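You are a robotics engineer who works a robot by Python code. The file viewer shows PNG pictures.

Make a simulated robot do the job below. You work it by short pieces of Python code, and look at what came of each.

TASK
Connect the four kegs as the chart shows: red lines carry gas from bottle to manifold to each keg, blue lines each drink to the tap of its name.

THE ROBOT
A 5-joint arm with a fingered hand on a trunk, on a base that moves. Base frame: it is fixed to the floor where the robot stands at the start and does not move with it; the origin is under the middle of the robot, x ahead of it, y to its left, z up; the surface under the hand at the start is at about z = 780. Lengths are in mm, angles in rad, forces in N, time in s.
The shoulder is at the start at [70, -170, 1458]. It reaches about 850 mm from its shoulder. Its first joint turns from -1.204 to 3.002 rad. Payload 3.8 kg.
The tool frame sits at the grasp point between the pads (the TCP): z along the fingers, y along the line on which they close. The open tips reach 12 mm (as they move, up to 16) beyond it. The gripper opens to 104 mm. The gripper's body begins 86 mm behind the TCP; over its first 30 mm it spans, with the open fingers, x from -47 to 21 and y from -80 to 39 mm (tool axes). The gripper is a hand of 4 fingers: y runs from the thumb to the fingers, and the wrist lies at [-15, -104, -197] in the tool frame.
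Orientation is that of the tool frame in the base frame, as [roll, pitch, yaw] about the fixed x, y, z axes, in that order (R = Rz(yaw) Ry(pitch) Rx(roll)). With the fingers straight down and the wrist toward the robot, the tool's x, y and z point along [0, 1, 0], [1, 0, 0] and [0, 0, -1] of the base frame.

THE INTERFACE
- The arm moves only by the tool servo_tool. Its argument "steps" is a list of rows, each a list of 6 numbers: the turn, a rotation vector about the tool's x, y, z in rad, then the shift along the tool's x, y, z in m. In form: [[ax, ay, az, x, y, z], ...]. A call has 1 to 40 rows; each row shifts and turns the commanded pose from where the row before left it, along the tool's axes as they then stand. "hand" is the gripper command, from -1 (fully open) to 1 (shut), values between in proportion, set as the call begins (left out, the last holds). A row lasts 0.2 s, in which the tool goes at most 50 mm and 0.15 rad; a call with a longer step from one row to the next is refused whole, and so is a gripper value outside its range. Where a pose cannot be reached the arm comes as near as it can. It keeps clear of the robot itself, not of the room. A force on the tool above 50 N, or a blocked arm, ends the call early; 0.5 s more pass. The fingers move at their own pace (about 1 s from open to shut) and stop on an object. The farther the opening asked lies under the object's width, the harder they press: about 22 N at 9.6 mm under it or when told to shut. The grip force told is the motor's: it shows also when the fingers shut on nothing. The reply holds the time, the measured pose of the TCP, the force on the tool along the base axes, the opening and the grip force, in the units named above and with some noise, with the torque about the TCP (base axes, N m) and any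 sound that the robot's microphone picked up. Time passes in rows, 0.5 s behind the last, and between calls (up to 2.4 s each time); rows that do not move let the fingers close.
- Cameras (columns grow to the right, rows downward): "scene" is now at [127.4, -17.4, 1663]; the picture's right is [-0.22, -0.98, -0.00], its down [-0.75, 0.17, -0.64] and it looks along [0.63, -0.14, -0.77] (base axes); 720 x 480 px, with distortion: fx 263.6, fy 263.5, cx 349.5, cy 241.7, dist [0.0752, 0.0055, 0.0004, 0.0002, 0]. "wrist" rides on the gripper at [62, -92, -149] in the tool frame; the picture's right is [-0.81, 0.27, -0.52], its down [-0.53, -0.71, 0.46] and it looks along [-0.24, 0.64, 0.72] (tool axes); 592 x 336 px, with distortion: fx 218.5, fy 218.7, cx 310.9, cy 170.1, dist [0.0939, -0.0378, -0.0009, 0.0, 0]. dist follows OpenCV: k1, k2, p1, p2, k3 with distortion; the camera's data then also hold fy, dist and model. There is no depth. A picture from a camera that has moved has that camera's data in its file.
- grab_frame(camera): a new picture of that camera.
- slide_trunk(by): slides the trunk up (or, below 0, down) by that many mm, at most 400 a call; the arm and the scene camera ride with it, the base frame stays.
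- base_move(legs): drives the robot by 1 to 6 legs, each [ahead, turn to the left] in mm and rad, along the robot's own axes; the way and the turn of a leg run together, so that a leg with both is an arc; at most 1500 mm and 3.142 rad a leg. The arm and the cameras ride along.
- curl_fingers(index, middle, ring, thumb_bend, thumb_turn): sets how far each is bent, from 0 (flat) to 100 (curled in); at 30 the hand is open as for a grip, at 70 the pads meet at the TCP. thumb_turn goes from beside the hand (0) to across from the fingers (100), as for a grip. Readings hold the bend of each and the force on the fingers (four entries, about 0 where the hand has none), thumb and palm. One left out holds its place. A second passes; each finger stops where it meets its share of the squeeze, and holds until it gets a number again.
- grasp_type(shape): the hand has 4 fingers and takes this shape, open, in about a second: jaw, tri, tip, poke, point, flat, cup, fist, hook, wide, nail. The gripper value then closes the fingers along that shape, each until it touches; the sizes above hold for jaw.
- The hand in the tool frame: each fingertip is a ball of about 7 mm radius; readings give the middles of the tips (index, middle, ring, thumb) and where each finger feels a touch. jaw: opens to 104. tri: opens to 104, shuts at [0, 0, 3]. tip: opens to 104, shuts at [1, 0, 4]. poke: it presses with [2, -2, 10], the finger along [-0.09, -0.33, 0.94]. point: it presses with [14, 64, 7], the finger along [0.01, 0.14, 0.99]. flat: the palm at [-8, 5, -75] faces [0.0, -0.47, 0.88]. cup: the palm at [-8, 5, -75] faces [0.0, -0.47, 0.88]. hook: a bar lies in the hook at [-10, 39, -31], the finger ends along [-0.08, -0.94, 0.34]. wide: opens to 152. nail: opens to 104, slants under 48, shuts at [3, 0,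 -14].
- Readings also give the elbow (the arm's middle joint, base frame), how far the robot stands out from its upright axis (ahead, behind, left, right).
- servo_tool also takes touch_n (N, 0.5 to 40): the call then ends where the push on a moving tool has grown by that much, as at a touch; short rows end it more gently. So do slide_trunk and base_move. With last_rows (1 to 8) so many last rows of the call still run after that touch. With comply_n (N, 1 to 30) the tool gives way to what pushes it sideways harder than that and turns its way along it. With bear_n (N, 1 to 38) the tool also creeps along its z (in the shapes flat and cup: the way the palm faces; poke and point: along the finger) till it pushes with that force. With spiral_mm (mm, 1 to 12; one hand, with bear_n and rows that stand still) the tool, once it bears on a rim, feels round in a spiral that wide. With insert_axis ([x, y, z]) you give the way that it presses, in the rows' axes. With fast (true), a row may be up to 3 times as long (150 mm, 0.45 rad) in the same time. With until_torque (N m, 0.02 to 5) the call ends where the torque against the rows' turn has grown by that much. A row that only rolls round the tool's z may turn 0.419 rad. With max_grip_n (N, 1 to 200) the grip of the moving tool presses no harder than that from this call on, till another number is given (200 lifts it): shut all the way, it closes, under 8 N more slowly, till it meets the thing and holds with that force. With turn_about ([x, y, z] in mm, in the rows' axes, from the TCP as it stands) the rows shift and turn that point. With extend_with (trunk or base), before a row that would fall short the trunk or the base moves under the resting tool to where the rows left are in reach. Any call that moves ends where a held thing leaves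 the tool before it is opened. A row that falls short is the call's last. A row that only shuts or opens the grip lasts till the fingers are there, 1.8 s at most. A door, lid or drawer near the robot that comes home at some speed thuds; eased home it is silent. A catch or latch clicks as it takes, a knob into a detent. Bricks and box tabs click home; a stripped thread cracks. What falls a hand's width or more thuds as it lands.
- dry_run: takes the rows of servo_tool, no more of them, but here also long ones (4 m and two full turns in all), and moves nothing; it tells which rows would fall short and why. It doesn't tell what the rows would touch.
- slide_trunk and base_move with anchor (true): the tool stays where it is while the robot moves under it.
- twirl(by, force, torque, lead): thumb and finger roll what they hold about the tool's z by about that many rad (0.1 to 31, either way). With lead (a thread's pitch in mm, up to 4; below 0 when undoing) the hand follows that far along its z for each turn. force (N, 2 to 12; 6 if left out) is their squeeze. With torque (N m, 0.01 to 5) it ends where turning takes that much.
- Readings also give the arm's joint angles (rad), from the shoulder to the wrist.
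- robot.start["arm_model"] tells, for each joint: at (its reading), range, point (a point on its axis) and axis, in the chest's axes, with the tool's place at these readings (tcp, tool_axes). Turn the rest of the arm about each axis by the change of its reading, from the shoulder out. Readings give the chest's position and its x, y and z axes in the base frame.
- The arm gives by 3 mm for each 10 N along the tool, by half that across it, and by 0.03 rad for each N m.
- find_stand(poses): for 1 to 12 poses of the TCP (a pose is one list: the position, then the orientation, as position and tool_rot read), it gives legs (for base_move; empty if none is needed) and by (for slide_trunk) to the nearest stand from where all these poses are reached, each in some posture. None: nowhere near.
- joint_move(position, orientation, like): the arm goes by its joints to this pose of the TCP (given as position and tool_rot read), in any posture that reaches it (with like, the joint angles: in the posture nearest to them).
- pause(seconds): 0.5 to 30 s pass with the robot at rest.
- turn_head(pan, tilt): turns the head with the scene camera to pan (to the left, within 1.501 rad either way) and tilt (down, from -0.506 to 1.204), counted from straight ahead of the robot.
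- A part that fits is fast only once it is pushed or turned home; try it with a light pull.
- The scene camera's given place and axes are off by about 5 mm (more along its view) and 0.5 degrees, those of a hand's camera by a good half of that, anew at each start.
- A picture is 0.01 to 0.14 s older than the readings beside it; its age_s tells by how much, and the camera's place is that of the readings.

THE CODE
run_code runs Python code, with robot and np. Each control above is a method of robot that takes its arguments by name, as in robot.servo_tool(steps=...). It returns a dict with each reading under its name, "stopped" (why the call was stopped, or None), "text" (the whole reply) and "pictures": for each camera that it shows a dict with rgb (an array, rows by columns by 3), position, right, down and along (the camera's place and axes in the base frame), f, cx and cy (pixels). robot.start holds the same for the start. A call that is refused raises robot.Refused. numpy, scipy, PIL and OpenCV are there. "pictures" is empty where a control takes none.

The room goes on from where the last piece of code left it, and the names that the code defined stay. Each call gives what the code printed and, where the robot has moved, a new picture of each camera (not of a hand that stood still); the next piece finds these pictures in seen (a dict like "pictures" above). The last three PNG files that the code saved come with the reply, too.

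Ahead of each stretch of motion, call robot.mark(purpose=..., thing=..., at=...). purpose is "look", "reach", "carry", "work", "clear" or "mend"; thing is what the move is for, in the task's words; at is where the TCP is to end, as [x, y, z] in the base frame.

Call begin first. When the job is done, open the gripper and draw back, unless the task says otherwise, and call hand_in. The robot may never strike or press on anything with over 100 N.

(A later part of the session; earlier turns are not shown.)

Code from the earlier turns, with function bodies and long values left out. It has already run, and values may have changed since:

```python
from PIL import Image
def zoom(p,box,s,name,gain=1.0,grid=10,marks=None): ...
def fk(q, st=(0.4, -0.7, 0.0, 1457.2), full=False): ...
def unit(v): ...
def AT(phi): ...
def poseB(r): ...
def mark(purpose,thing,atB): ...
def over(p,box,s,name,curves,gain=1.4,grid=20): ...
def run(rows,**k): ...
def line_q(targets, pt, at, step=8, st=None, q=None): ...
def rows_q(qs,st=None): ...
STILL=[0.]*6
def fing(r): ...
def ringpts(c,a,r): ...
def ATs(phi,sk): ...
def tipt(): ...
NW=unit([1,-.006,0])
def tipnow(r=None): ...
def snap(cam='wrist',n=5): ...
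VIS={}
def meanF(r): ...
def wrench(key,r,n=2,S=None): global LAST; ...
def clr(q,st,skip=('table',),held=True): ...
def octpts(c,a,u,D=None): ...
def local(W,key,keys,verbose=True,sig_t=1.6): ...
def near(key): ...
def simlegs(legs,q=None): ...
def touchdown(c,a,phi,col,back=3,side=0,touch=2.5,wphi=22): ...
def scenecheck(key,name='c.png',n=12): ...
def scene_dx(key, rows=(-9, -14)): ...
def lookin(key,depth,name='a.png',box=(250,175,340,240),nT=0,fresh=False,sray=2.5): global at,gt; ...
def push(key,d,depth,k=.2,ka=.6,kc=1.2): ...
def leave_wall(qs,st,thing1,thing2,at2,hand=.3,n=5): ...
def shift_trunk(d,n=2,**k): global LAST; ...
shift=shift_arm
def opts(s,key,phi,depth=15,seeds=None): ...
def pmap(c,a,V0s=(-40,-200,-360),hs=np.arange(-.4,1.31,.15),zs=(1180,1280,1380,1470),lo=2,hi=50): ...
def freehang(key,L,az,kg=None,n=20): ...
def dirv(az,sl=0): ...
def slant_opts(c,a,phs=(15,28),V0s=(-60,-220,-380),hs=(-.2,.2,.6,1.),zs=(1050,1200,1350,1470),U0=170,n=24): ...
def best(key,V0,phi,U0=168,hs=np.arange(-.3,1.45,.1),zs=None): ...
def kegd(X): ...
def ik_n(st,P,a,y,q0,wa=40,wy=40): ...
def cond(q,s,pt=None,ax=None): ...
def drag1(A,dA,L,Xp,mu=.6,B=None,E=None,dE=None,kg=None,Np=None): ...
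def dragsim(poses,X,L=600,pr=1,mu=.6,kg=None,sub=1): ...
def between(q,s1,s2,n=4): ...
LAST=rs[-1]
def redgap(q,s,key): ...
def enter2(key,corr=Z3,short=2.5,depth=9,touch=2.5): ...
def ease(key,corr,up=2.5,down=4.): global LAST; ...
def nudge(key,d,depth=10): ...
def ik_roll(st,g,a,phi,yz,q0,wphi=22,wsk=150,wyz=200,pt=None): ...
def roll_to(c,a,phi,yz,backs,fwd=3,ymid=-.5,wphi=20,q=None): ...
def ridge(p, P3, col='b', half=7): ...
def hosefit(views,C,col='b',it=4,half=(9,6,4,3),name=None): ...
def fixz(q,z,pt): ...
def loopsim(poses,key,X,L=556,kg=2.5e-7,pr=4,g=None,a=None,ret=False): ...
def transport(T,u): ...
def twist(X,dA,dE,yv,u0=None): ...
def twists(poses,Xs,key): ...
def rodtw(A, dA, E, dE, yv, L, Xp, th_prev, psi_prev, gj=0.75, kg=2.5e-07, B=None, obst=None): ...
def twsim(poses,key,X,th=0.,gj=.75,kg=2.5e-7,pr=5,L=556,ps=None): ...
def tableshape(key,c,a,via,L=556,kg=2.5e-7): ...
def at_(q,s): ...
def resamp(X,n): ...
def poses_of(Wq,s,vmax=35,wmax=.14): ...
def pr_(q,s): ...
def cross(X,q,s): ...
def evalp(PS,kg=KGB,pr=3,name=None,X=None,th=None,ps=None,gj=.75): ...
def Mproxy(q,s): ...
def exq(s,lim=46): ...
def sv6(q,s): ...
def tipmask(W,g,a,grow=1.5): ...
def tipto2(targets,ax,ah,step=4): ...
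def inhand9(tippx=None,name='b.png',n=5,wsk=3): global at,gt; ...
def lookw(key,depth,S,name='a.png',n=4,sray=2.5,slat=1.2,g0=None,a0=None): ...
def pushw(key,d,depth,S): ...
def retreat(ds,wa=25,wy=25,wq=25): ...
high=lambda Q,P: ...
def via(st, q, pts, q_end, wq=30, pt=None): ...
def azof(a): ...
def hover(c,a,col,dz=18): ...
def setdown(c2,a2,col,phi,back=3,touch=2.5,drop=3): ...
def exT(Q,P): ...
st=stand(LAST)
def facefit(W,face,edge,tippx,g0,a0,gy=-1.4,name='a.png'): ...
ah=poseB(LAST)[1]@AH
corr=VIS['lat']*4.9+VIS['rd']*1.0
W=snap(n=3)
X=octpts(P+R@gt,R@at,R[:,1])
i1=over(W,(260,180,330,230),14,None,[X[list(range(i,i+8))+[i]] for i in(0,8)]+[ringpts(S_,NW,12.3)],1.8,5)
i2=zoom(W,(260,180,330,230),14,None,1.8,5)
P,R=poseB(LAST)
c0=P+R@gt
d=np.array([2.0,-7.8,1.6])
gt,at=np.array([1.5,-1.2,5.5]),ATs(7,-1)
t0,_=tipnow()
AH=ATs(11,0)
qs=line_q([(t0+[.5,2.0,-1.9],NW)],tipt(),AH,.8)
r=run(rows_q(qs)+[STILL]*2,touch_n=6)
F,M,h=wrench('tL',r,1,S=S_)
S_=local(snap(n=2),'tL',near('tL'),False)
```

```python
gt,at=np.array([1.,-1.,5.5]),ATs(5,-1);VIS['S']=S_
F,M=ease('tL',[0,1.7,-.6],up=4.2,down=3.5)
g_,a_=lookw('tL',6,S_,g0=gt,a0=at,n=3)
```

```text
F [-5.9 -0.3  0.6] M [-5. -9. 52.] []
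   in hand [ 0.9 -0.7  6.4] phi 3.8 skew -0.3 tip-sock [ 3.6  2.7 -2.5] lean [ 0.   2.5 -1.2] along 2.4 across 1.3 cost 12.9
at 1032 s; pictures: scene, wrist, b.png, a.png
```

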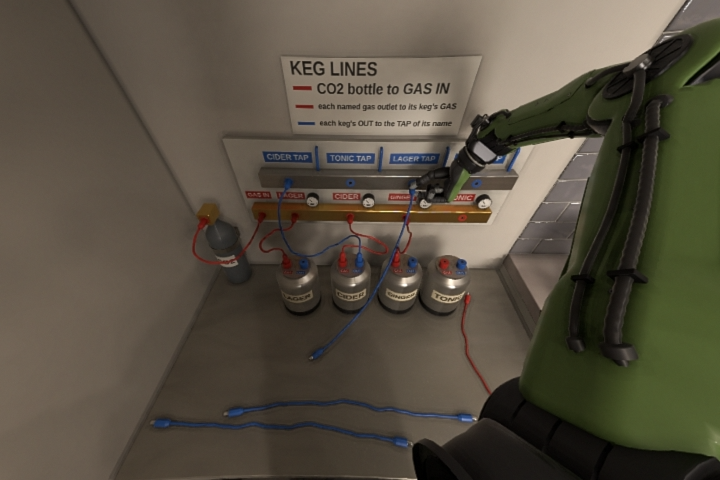

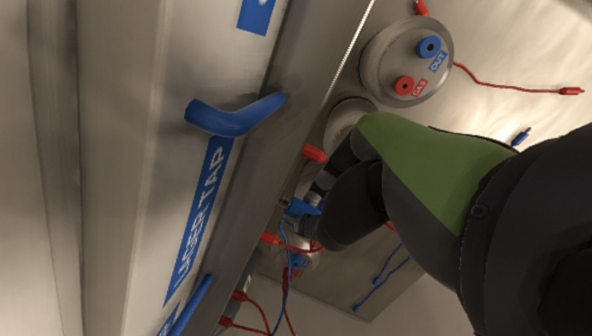

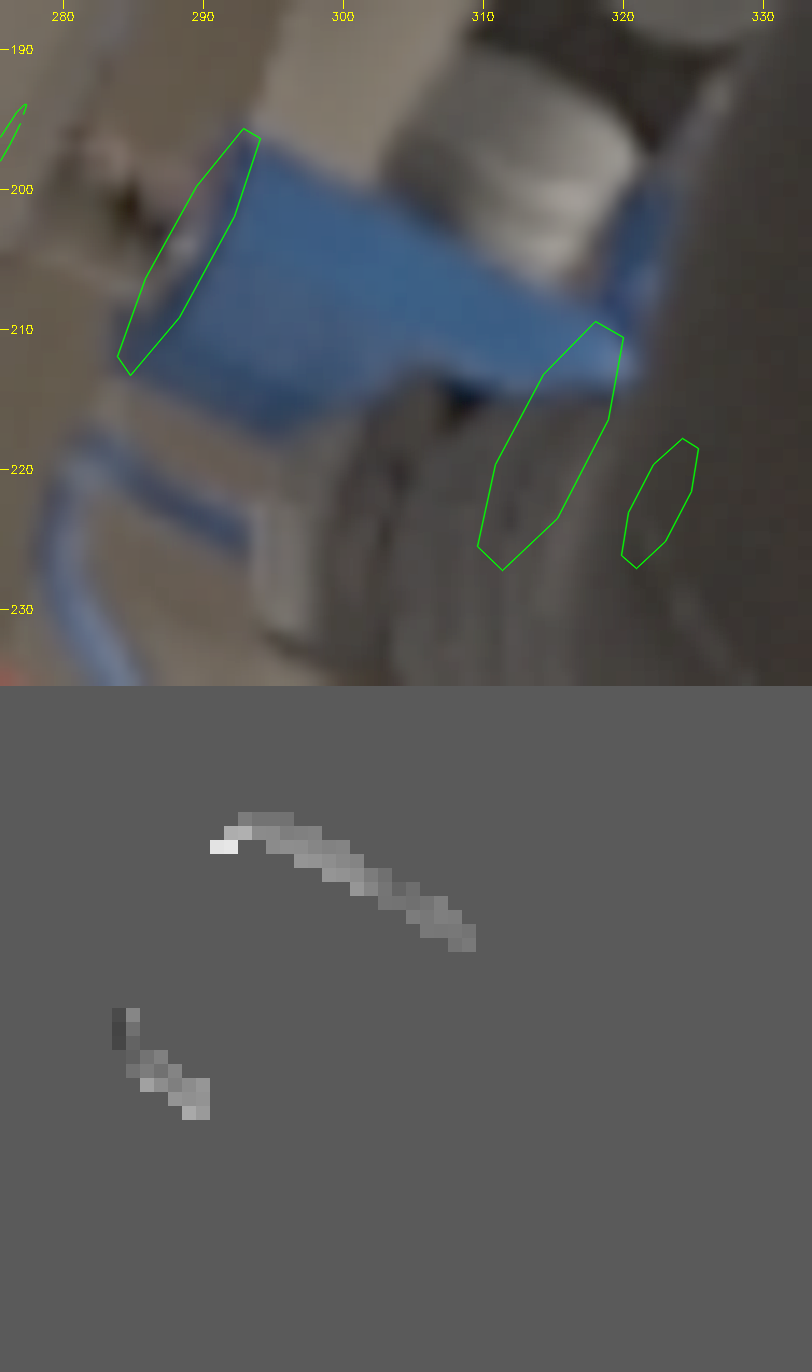

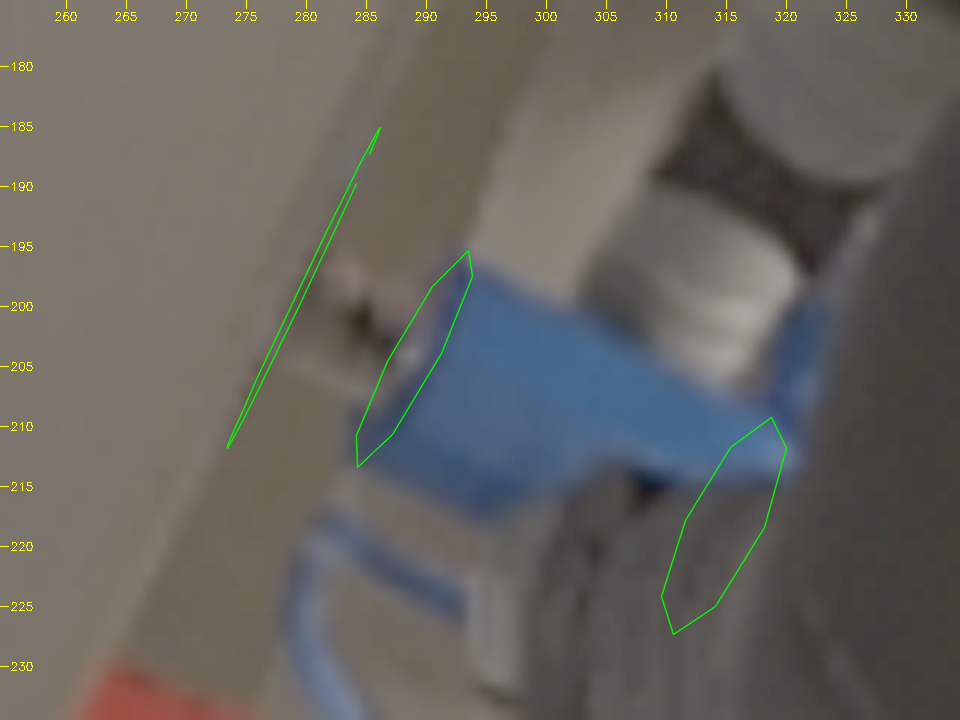

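```python
F,M,h=pushw('tL',[5,-1.6,1.0],8,S_)
```

```text
cmd [ 5.  -1.6  1. ] F [-13.8   0.9  -2.3] M [22. 22. 16.] [] [1.0, 11.3, 3.7] [-0.7, -12.9, 1.7] [20.9, 0.0, 0.1, 0.0, 20.6, 0.0] None
   in hand [-1.  -0.3  6.5] phi 0.3 skew -2.9 tip-sock [ 3.   1.8 -2.3] lean [ 0.   2.9 -2.3] along 3.5 across 1.0 cost 6.9
at 1034 s; pictures: scene, wrist, b.png, a.png
```

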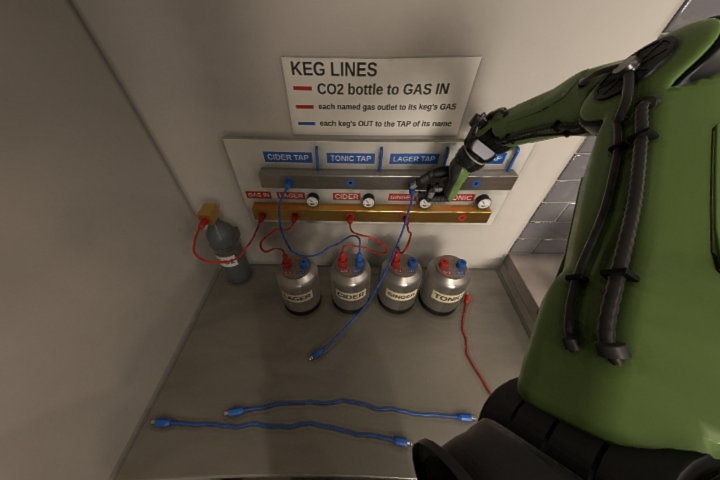

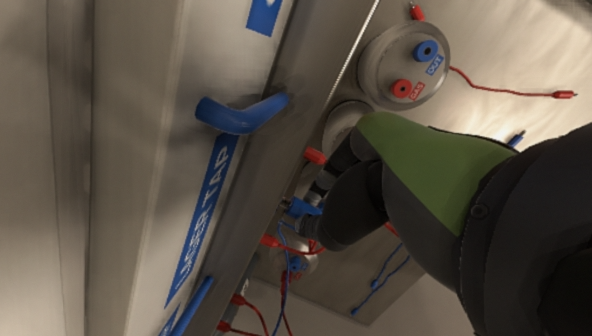

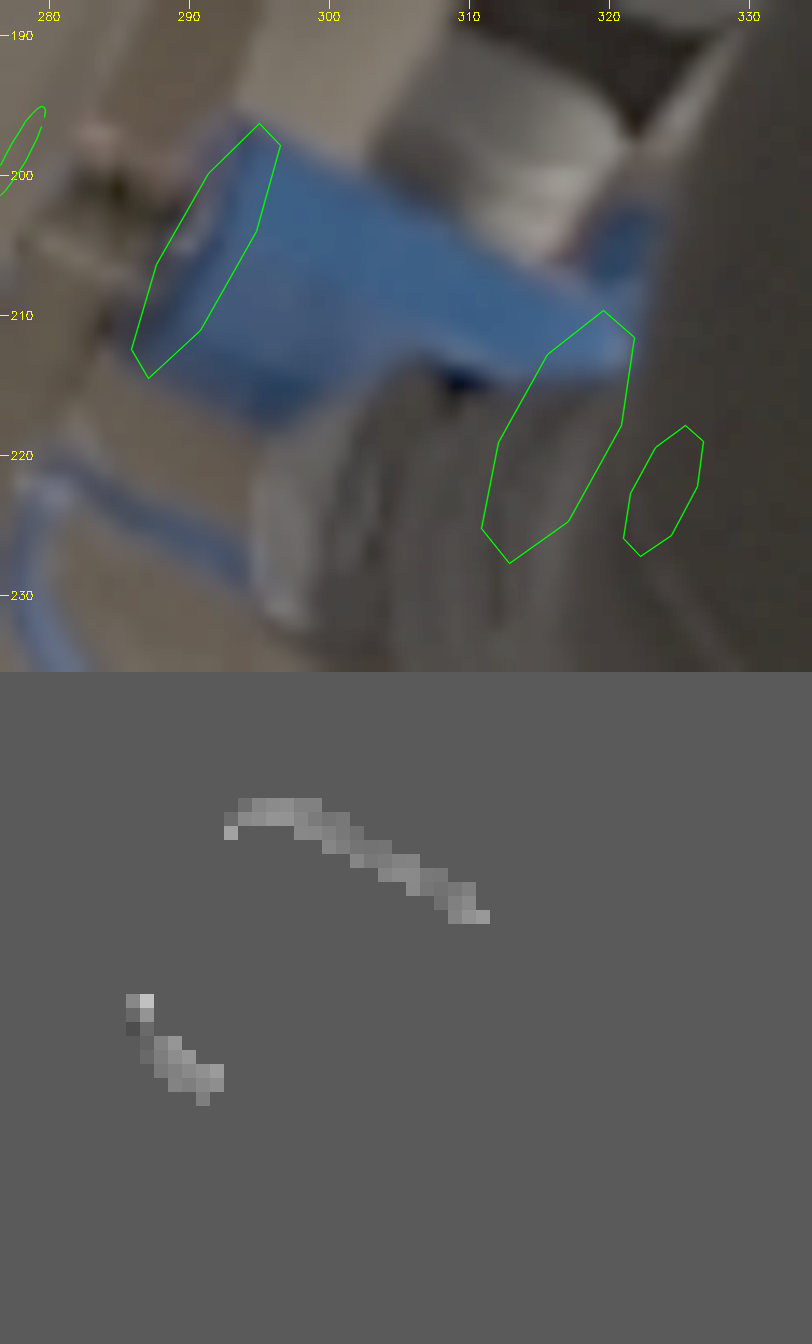

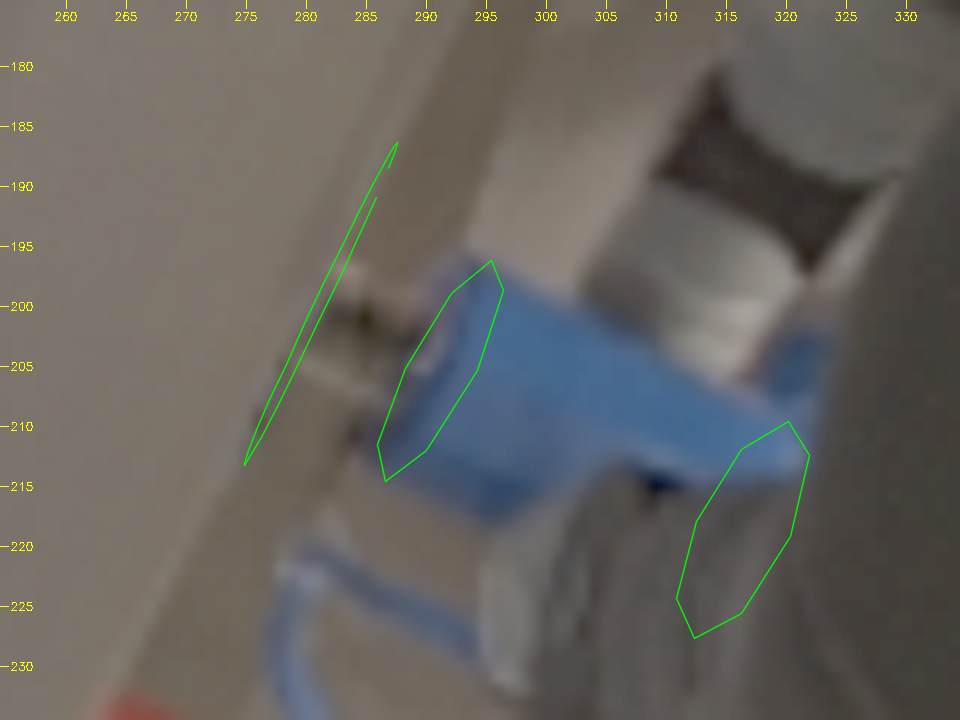

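```python
mark('mend','the blue LAGER plug in the LAGER tap',poseB(LAST)[0]-NW*2)
r=shift(np.array([-7.5,0,-.8]),3);print(meanF(r).round(1))
g_,a_=lookw('tL',5,S_,g0=gt,a0=at,n=2)
P,R=poseB(LAST);c0=P+R@gt;e=VIS['e'];AH=ATs(16,0)
qs=line_q([(c0-e*1.1+NW*.5,NW)],gt,AH,1.0);print(len(qs),qs[-1].round(2),clr(qs[-1],st))
r=run([STILL]+rows_q(qs)+[STILL]*2,hand=.73);fing(r)
g_,a_=lookw('tL',5.5,S_,g0=gt,a0=AT(14),n=3)
```

```text
[-3.   1.9  1.4]
   in hand [ 1.7 -0.6  6.9] phi 3.7 skew -1.5 tip-sock [ 3.2  2.8 -2.3] lean [ 0.   2.3 -1.9] along 2.9 across 0.7 cost 21.2
5 [-0.81  2.16  1.24  0.79 -1.69] (22, 'tapbar', 18)
t=1037.8 stop=None P=[ 891.8 -342.3 1200.9] F=[-0.2 -1.9  0.5] T=[0.01 0.   0.  ] w=15.1 gf=1.7 q=[-0.806  2.152  1.244  0.787 -1.684] st=[ 167.352 -198.2      0.472 1393.2  ]
    ['mean force: [0.21, -0.62, 0.01]', 'touch: [[-0.3, 6.0, 4.8], -, -, [-0.1, -10.2, 5.8]]', "joints allow a turn about the tool's z of: [0.0, 0.0]"]
   tips [[1.0, 11.3, 3.7], [-8.6, -3.1, -56.4], [-25.1, -4.3, -62.1], [1.4, -15.4, 2.5]] forces [2.1, 0.1, 0.0, 0.1, 1.6, 0.1] bend [66.0, 99.0, 100.0, 63.0, 100.0]
   in hand [-1.  -1.9 10.1] phi 5.7 skew -4.9 tip-sock [3.  2.5 0.3] lean [ 0.   3.2 -2.9] along 4.3 across 0.4 cost 6.5
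at 1038 s; pictures: scene, wrist, b.png, a.png
```

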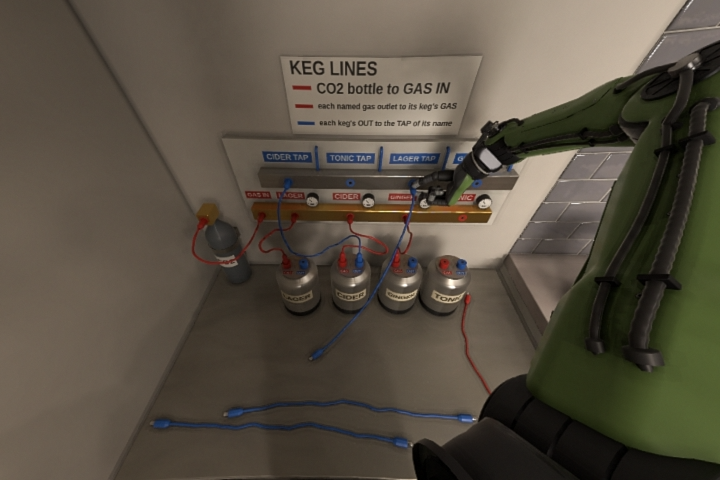

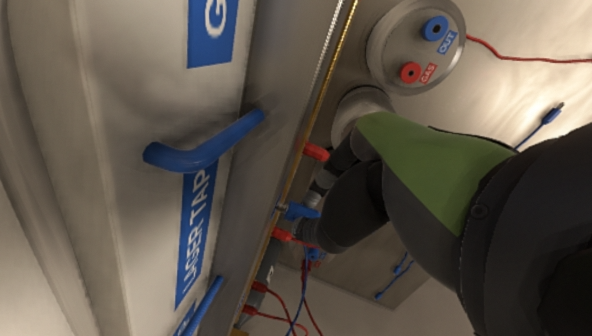

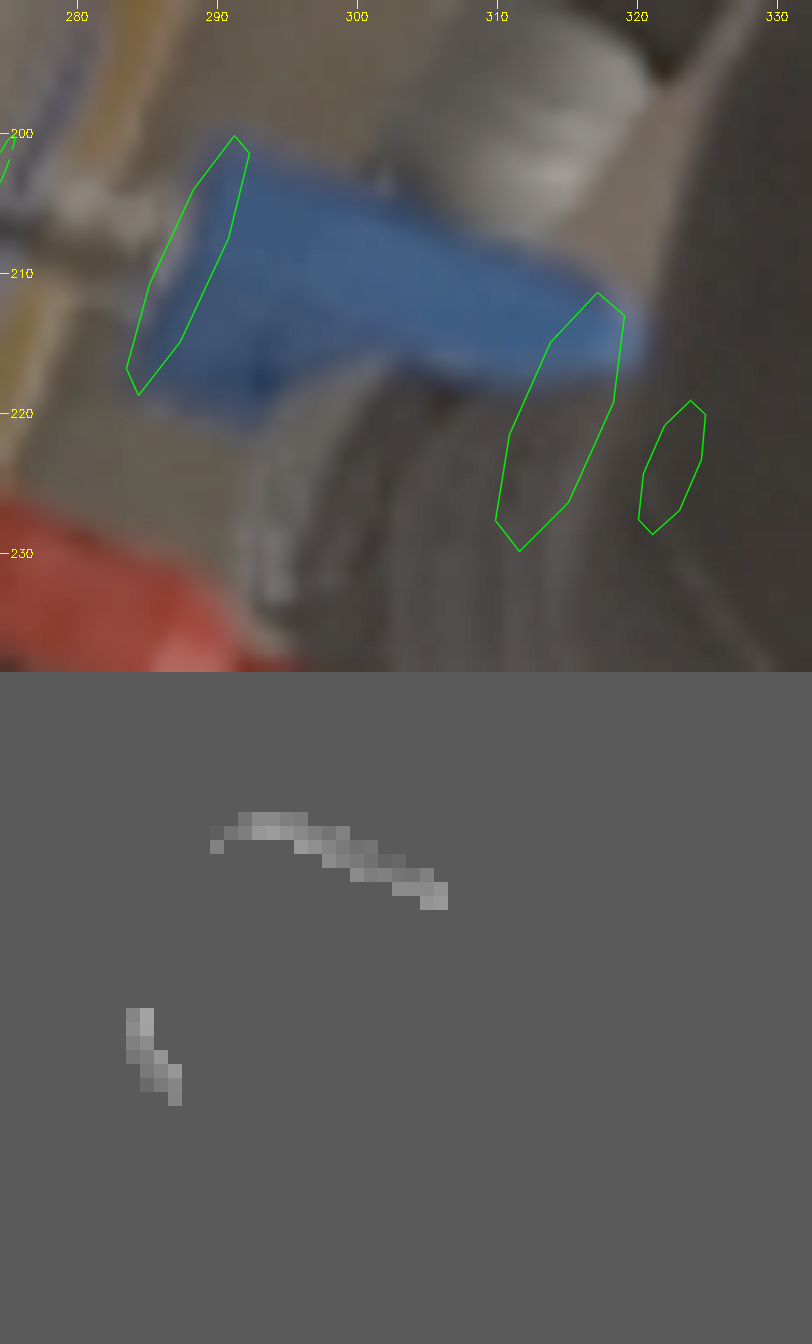

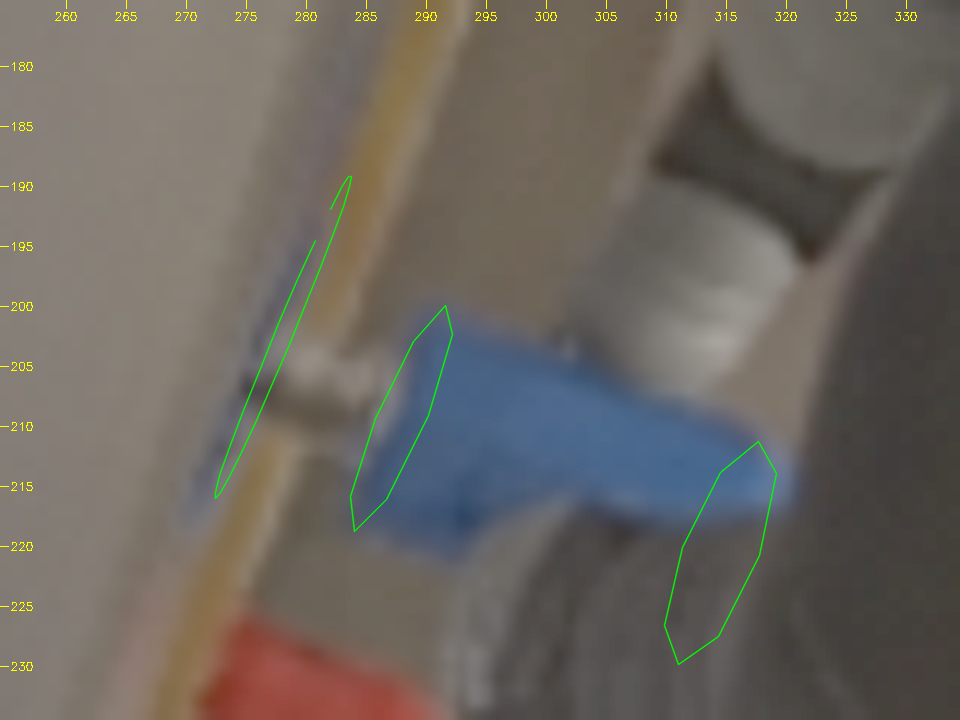

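```python
P,R=poseB(LAST);c0=P+R@np.array([-.6,-1.9,9.2]);aP=R@ATs(5.5,-4)
gN=np.array([0.5,-1.4,4.1]);AH=ATs(18,0)
qs=line_q([(c0,aP)],gN,AH,1.5);print(len(qs),qs[-1].round(2),clr(qs[-1],st),(fk(qs[-1],st)[0]-fk(qs[0],st)[0]).round(1),aP.round(2),round(cond(qs[-1],st)))
r=run([STILL]+rows_q(qs),hand=.66);fing(r)
g_,a_=lookw('tL',5,S_,g0=gN,a0=AT(17),n=3)
```

```text
5 [-0.68  1.99  1.48  0.44 -1.69] (25, 'tapbar', 18) [-0.2  5.5 -1.9] [ 0.98 -0.16  0.12] 61
t=1039.5 stop=None P=[ 891.5 -336.7 1199.1] F=[-0.4 -0.3  0.4] T=[ 0.02 -0.02 -0.03] w=18.2 gf=0.0 q=[-0.679  2.     1.484  0.436 -1.688] st=[ 167.525 -197.976    0.472 1393.2  ]
    ['touch: [[-0.2, 7.9, 4.2], -, -, [0.3, -8.1, 1.1]]', "joints allow a turn about the tool's z of: [0.0, 0.0]"]
   tips [[1.2, 13.3, 4.2], [-8.4, -2.6, -56.8], [-25.1, -4.3, -62.1], [-1.1, -14.3, 1.8]] forces [1.5, 0.0, 0.1, 0.1, 1.0, 0.1] bend [65.0, 99.0, 100.0, 62.0, 100.0]
   in hand [-0.3  0.   5.8] phi 19.6 skew 0.1 tip-sock [ 4.7  1.6 -1.4] lean [ 0.   2.8 -2.5] along 3.8 across -0.0 cost 10.3
at 1040 s; pictures: scene, wrist, b.png, a.png
```

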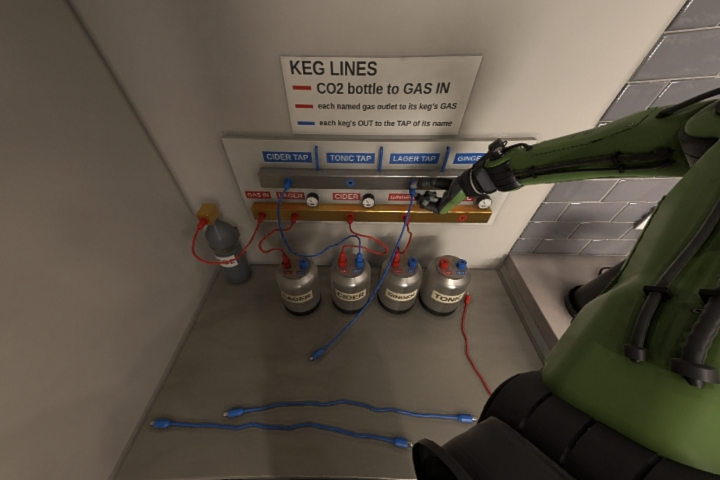

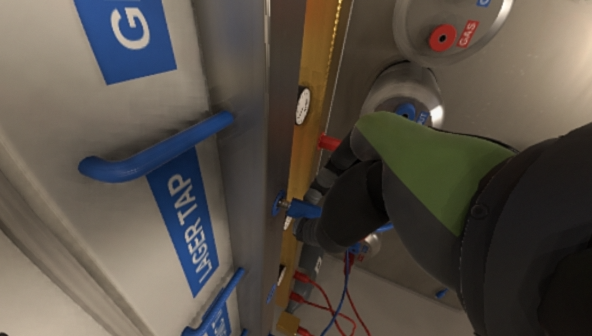

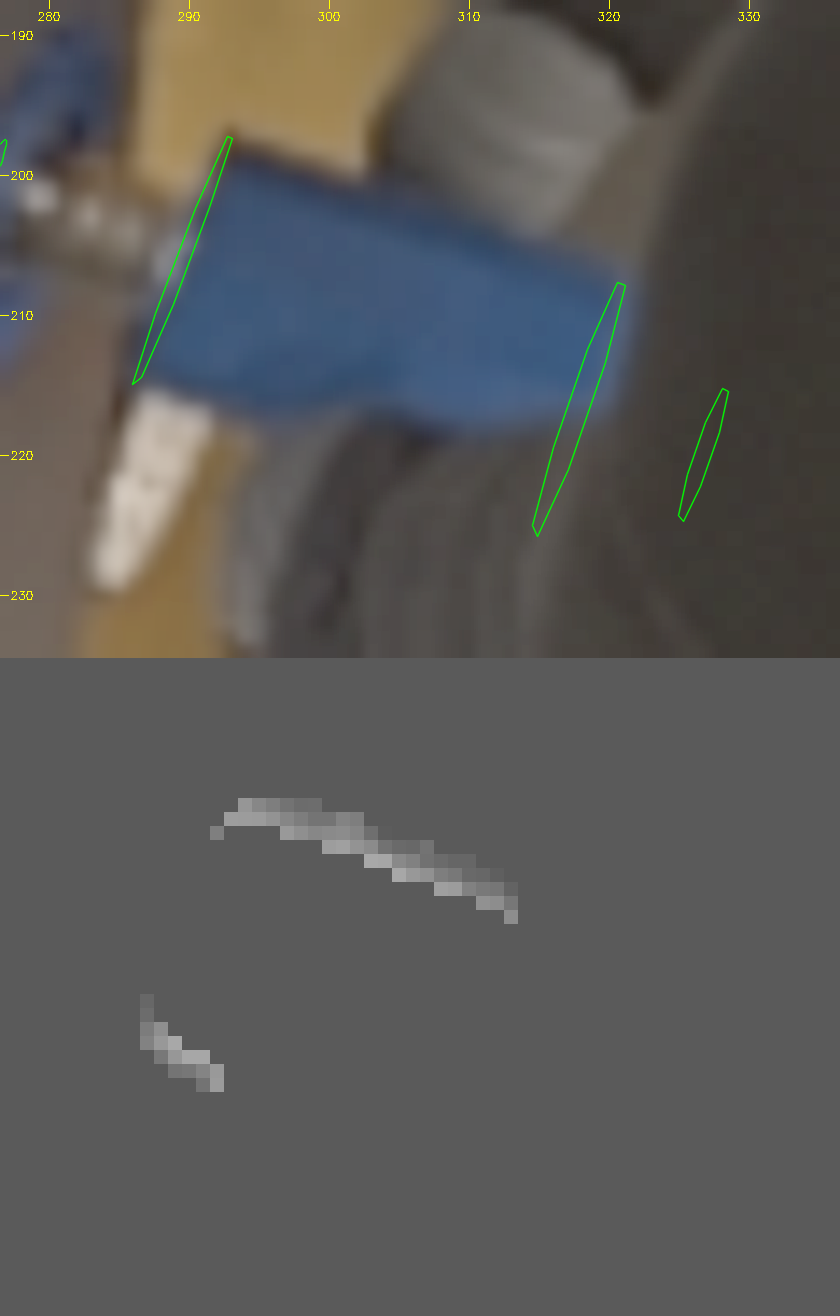

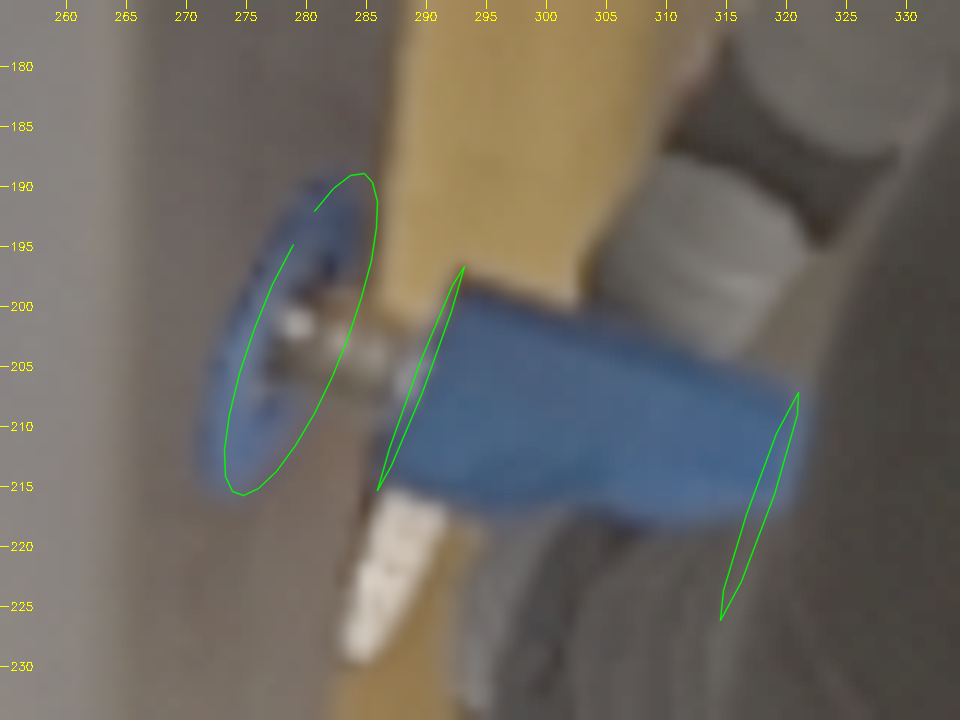

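```python
r=run([[0,0,0,0,0,.0007]]+[STILL]*4,hand=1);fing(r);print(meanF(r))
S_=local(snap(n=3),'tL',near('tL'),True)
g_,a_=lookw('tL',4.5,S_,g0=g_,a0=a_,n=3)
```

```text
t=1041.2 stop=None P=[ 891.2 -336.7 1199.1] F=[-0.6 -0.7 -0.2] T=[-0.    0.01 -0.01] w=11.9 gf=21.9 q=[-0.679  2.     1.484  0.438 -1.688] st=[ 167.352 -198.2      0.472 1393.2  ]
    ['mean force: [-0.34, -0.81, 0.12]', 'touch: [[1.2, 8.0, 3.5], -, -, [1.1, -7.4, 2.2]]', "joints allow a turn about the tool's z of: [0.0, 0.0]"]
   tips [[1.2, 12.2, 4.5], [-7.9, -2.6, -57.7], [-24.6, -4.6, -65.6], [0.4, -13.0, 2.1]] forces [20.4, 0.0, 0.1, 0.1, 19.5, 0.0] bend [66.0, 100.0, 100.0, 64.0, 100.0]
[-0.235 -0.847  0.12 ]
   local [1.7 0.1 0.9] {'tL': ([-2.4, 0.1], np.float64(0.76)), 'tT': ([-1.3, -0.1], np.float64(0.82)), 'kTg': ([-1.7, -0.6], 0.97)}
   in hand [-0.2  0.2  5.6] phi 18.1 skew -1.1 tip-sock [ 3.   0.6 -1.7] lean [ 0.   3.3 -3.1] along 4.5 across -0.2 cost 8.0
at 1041 s; pictures: scene, wrist, b.png, a.png
```

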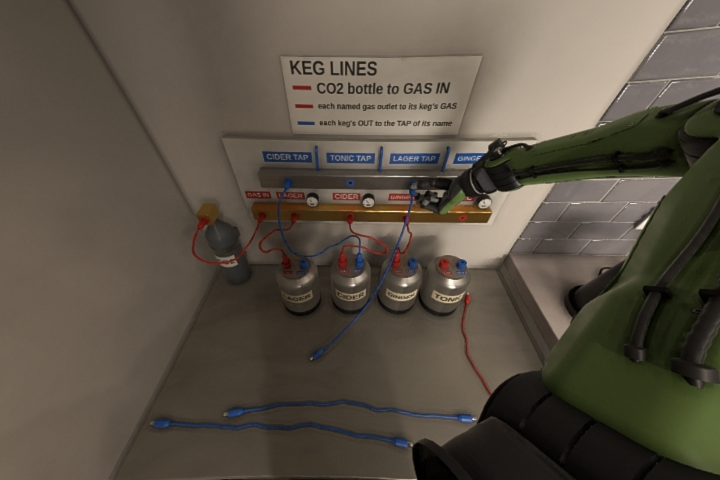

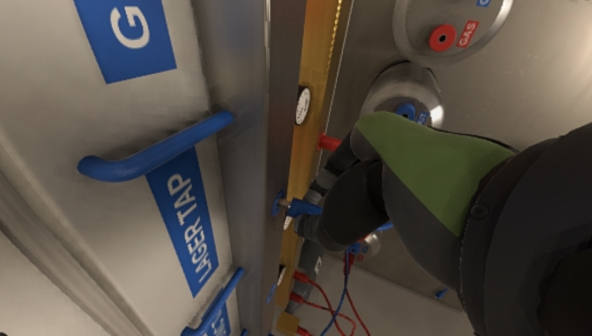

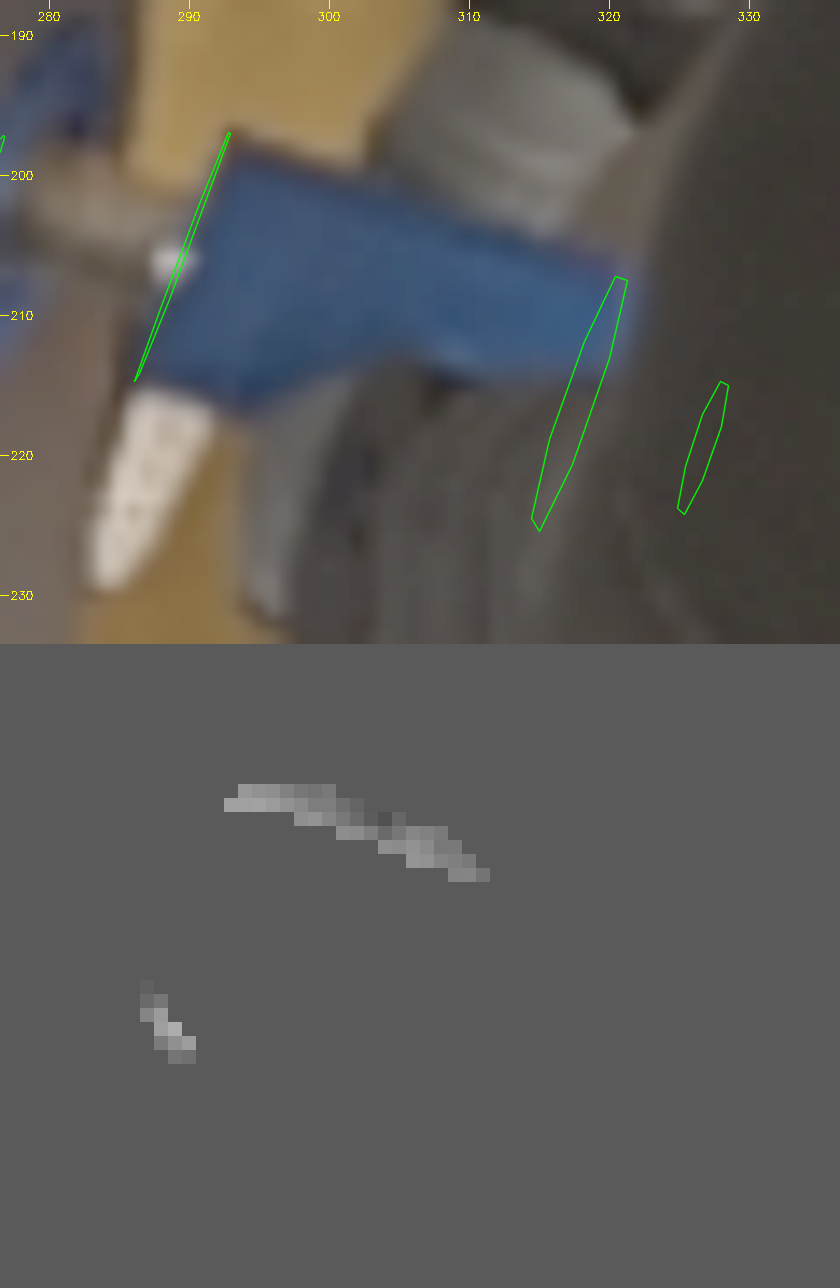

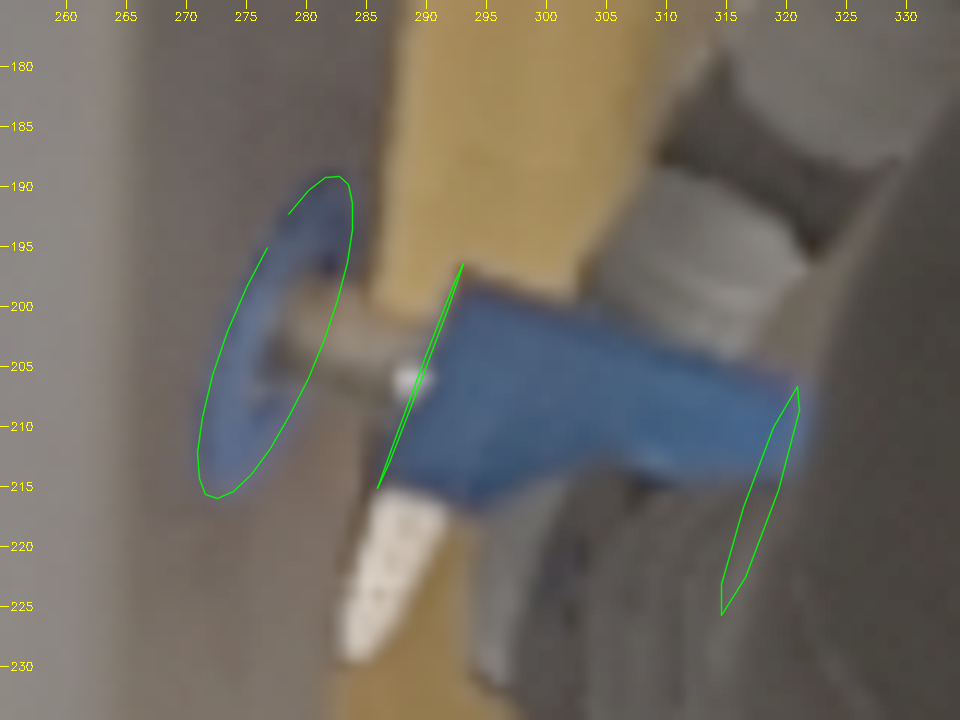

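```python
gt,at=np.array([-.1,.1,5.]),ATs(18,-1);pv=gt+at*24
P,R=poseB(LAST);aT_=unit(NW+VIS['rd']*.02)
mark('work','the blue LAGER plug into the LAGER tap',P+NW*12)
qs=line_q([(P+R@pv+NW*1.0+[0,-.3,0],aT_)],pv,at,1.0);qs=np.vstack([qs,line_q([(P+R@pv+NW*4.5+[0,-.3,.4],aT_)],pv,at,1.2,q=qs[-1])[1:]]);print(len(qs),qs[-1].round(2),clr(qs[-1],st))
r=run(rows_q(qs)+[STILL]*2,touch_n=8);fing(r)
F,M,h=wrench('tL',r,1,S=S_);print(F.round(1),M.round(),h)
g_,a_=lookw('tL',6,S_,g0=gt,a0=at,n=3)
```

```text
8 [-0.82  2.18  1.23  0.8  -1.65] (18, 'tapbar', 18)
t=1043.1 stop=None P=[ 894.6 -340.  1203.8] F=[-5.  -0.9 -1.8] T=[-0.03  0.02 -0.01] w=11.8 gf=22.0 q=[-0.815  2.175  1.229  0.801 -1.653] st=[ 166.372 -198.426    0.472 1392.9  ]
    ['mean force: [-4.89, -0.27, -1.79]', 'touch: [[-0.8, 8.2, 4.4], -, -, [-0.2, -6.7, 2.0]]', "joints allow a turn about the tool's z of: [0.0, 0.0]"]
   tips [[1.2, 12.2, 4.5], [-7.9, -2.6, -57.7], [-24.6, -4.6, -65.6], [-0.3, -11.8, 2.2]] forces [20.6, 0.0, 0.1, 0.0, 19.0, 0.1] bend [66.0, 100.0, 100.0, 65.0, 100.0]
[-3.4 -0.5 -1.9] [-26. -41.  -1.] []
   in hand [-1.3  0.7  6.2] phi 10.9 skew -3.3 tip-sock [4.7 1.5 0. ] lean [ 0.   1.8 -1.4] along 2.2 across 0.4 cost 4.3
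at 1044 s; pictures: scene, wrist, b.png, a.png
```

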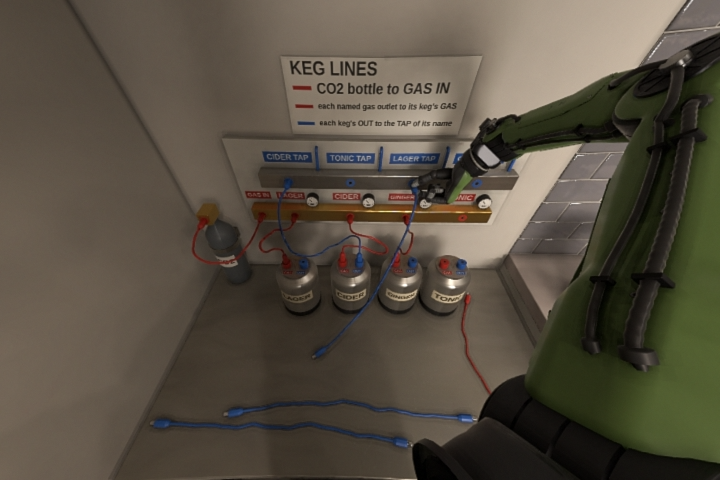

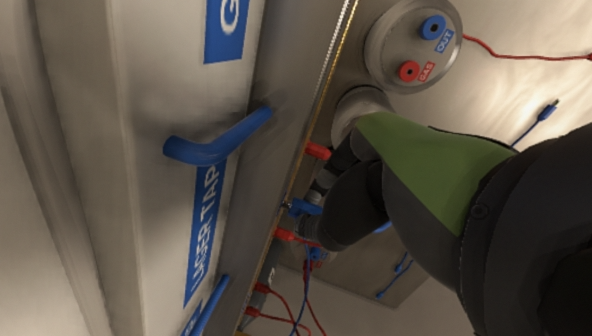

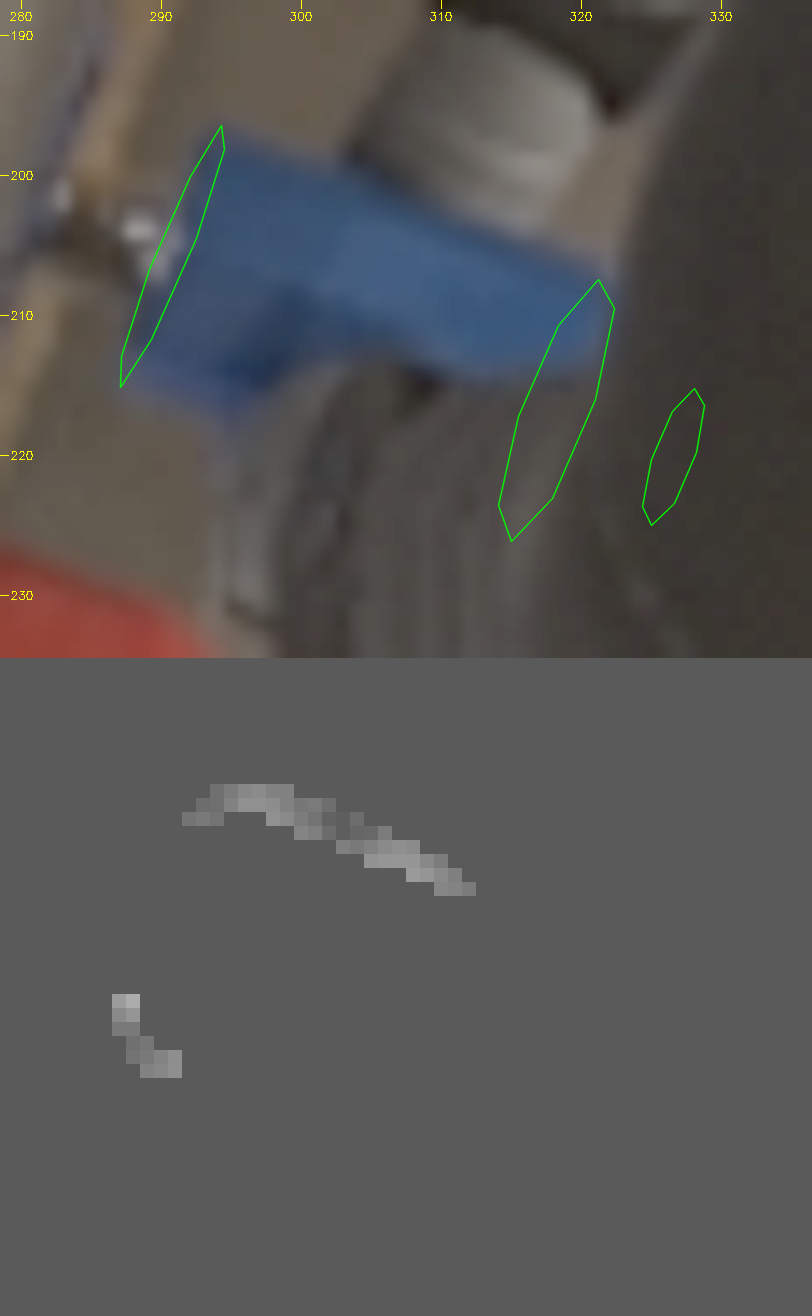

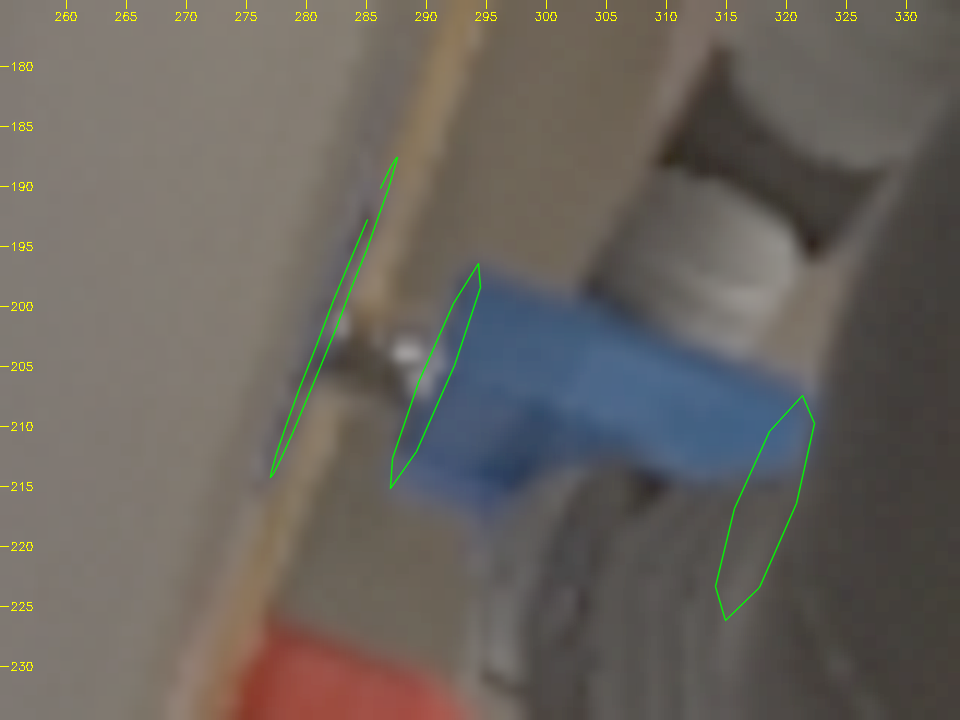

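```python
gt,at=np.array([-1,.5,5.5]),ATs(14,-2)
F,M,h=pushw('tL',[5,-1.5,.9],8,S_)
```

```text
cmd [ 5.  -1.5  0.9] F [-7.6  0.1 -1.5] M [ 27. -26. -39.] [] [1.2, 12.2, 4.5] [-0.3, -11.8, 2.2] [20.2, 0.0, 0.0, 0.2, 18.6, 0.1] None
   in hand [-2.   0.7  6. ] phi 10.4 skew -3.9 tip-sock [ 5.1  1.3 -0.5] lean [ 0.   1.7 -1.5] along 2.3 across 0.3 cost 3.6
at 1046 s; pictures: scene, wrist, b.png, a.png
```

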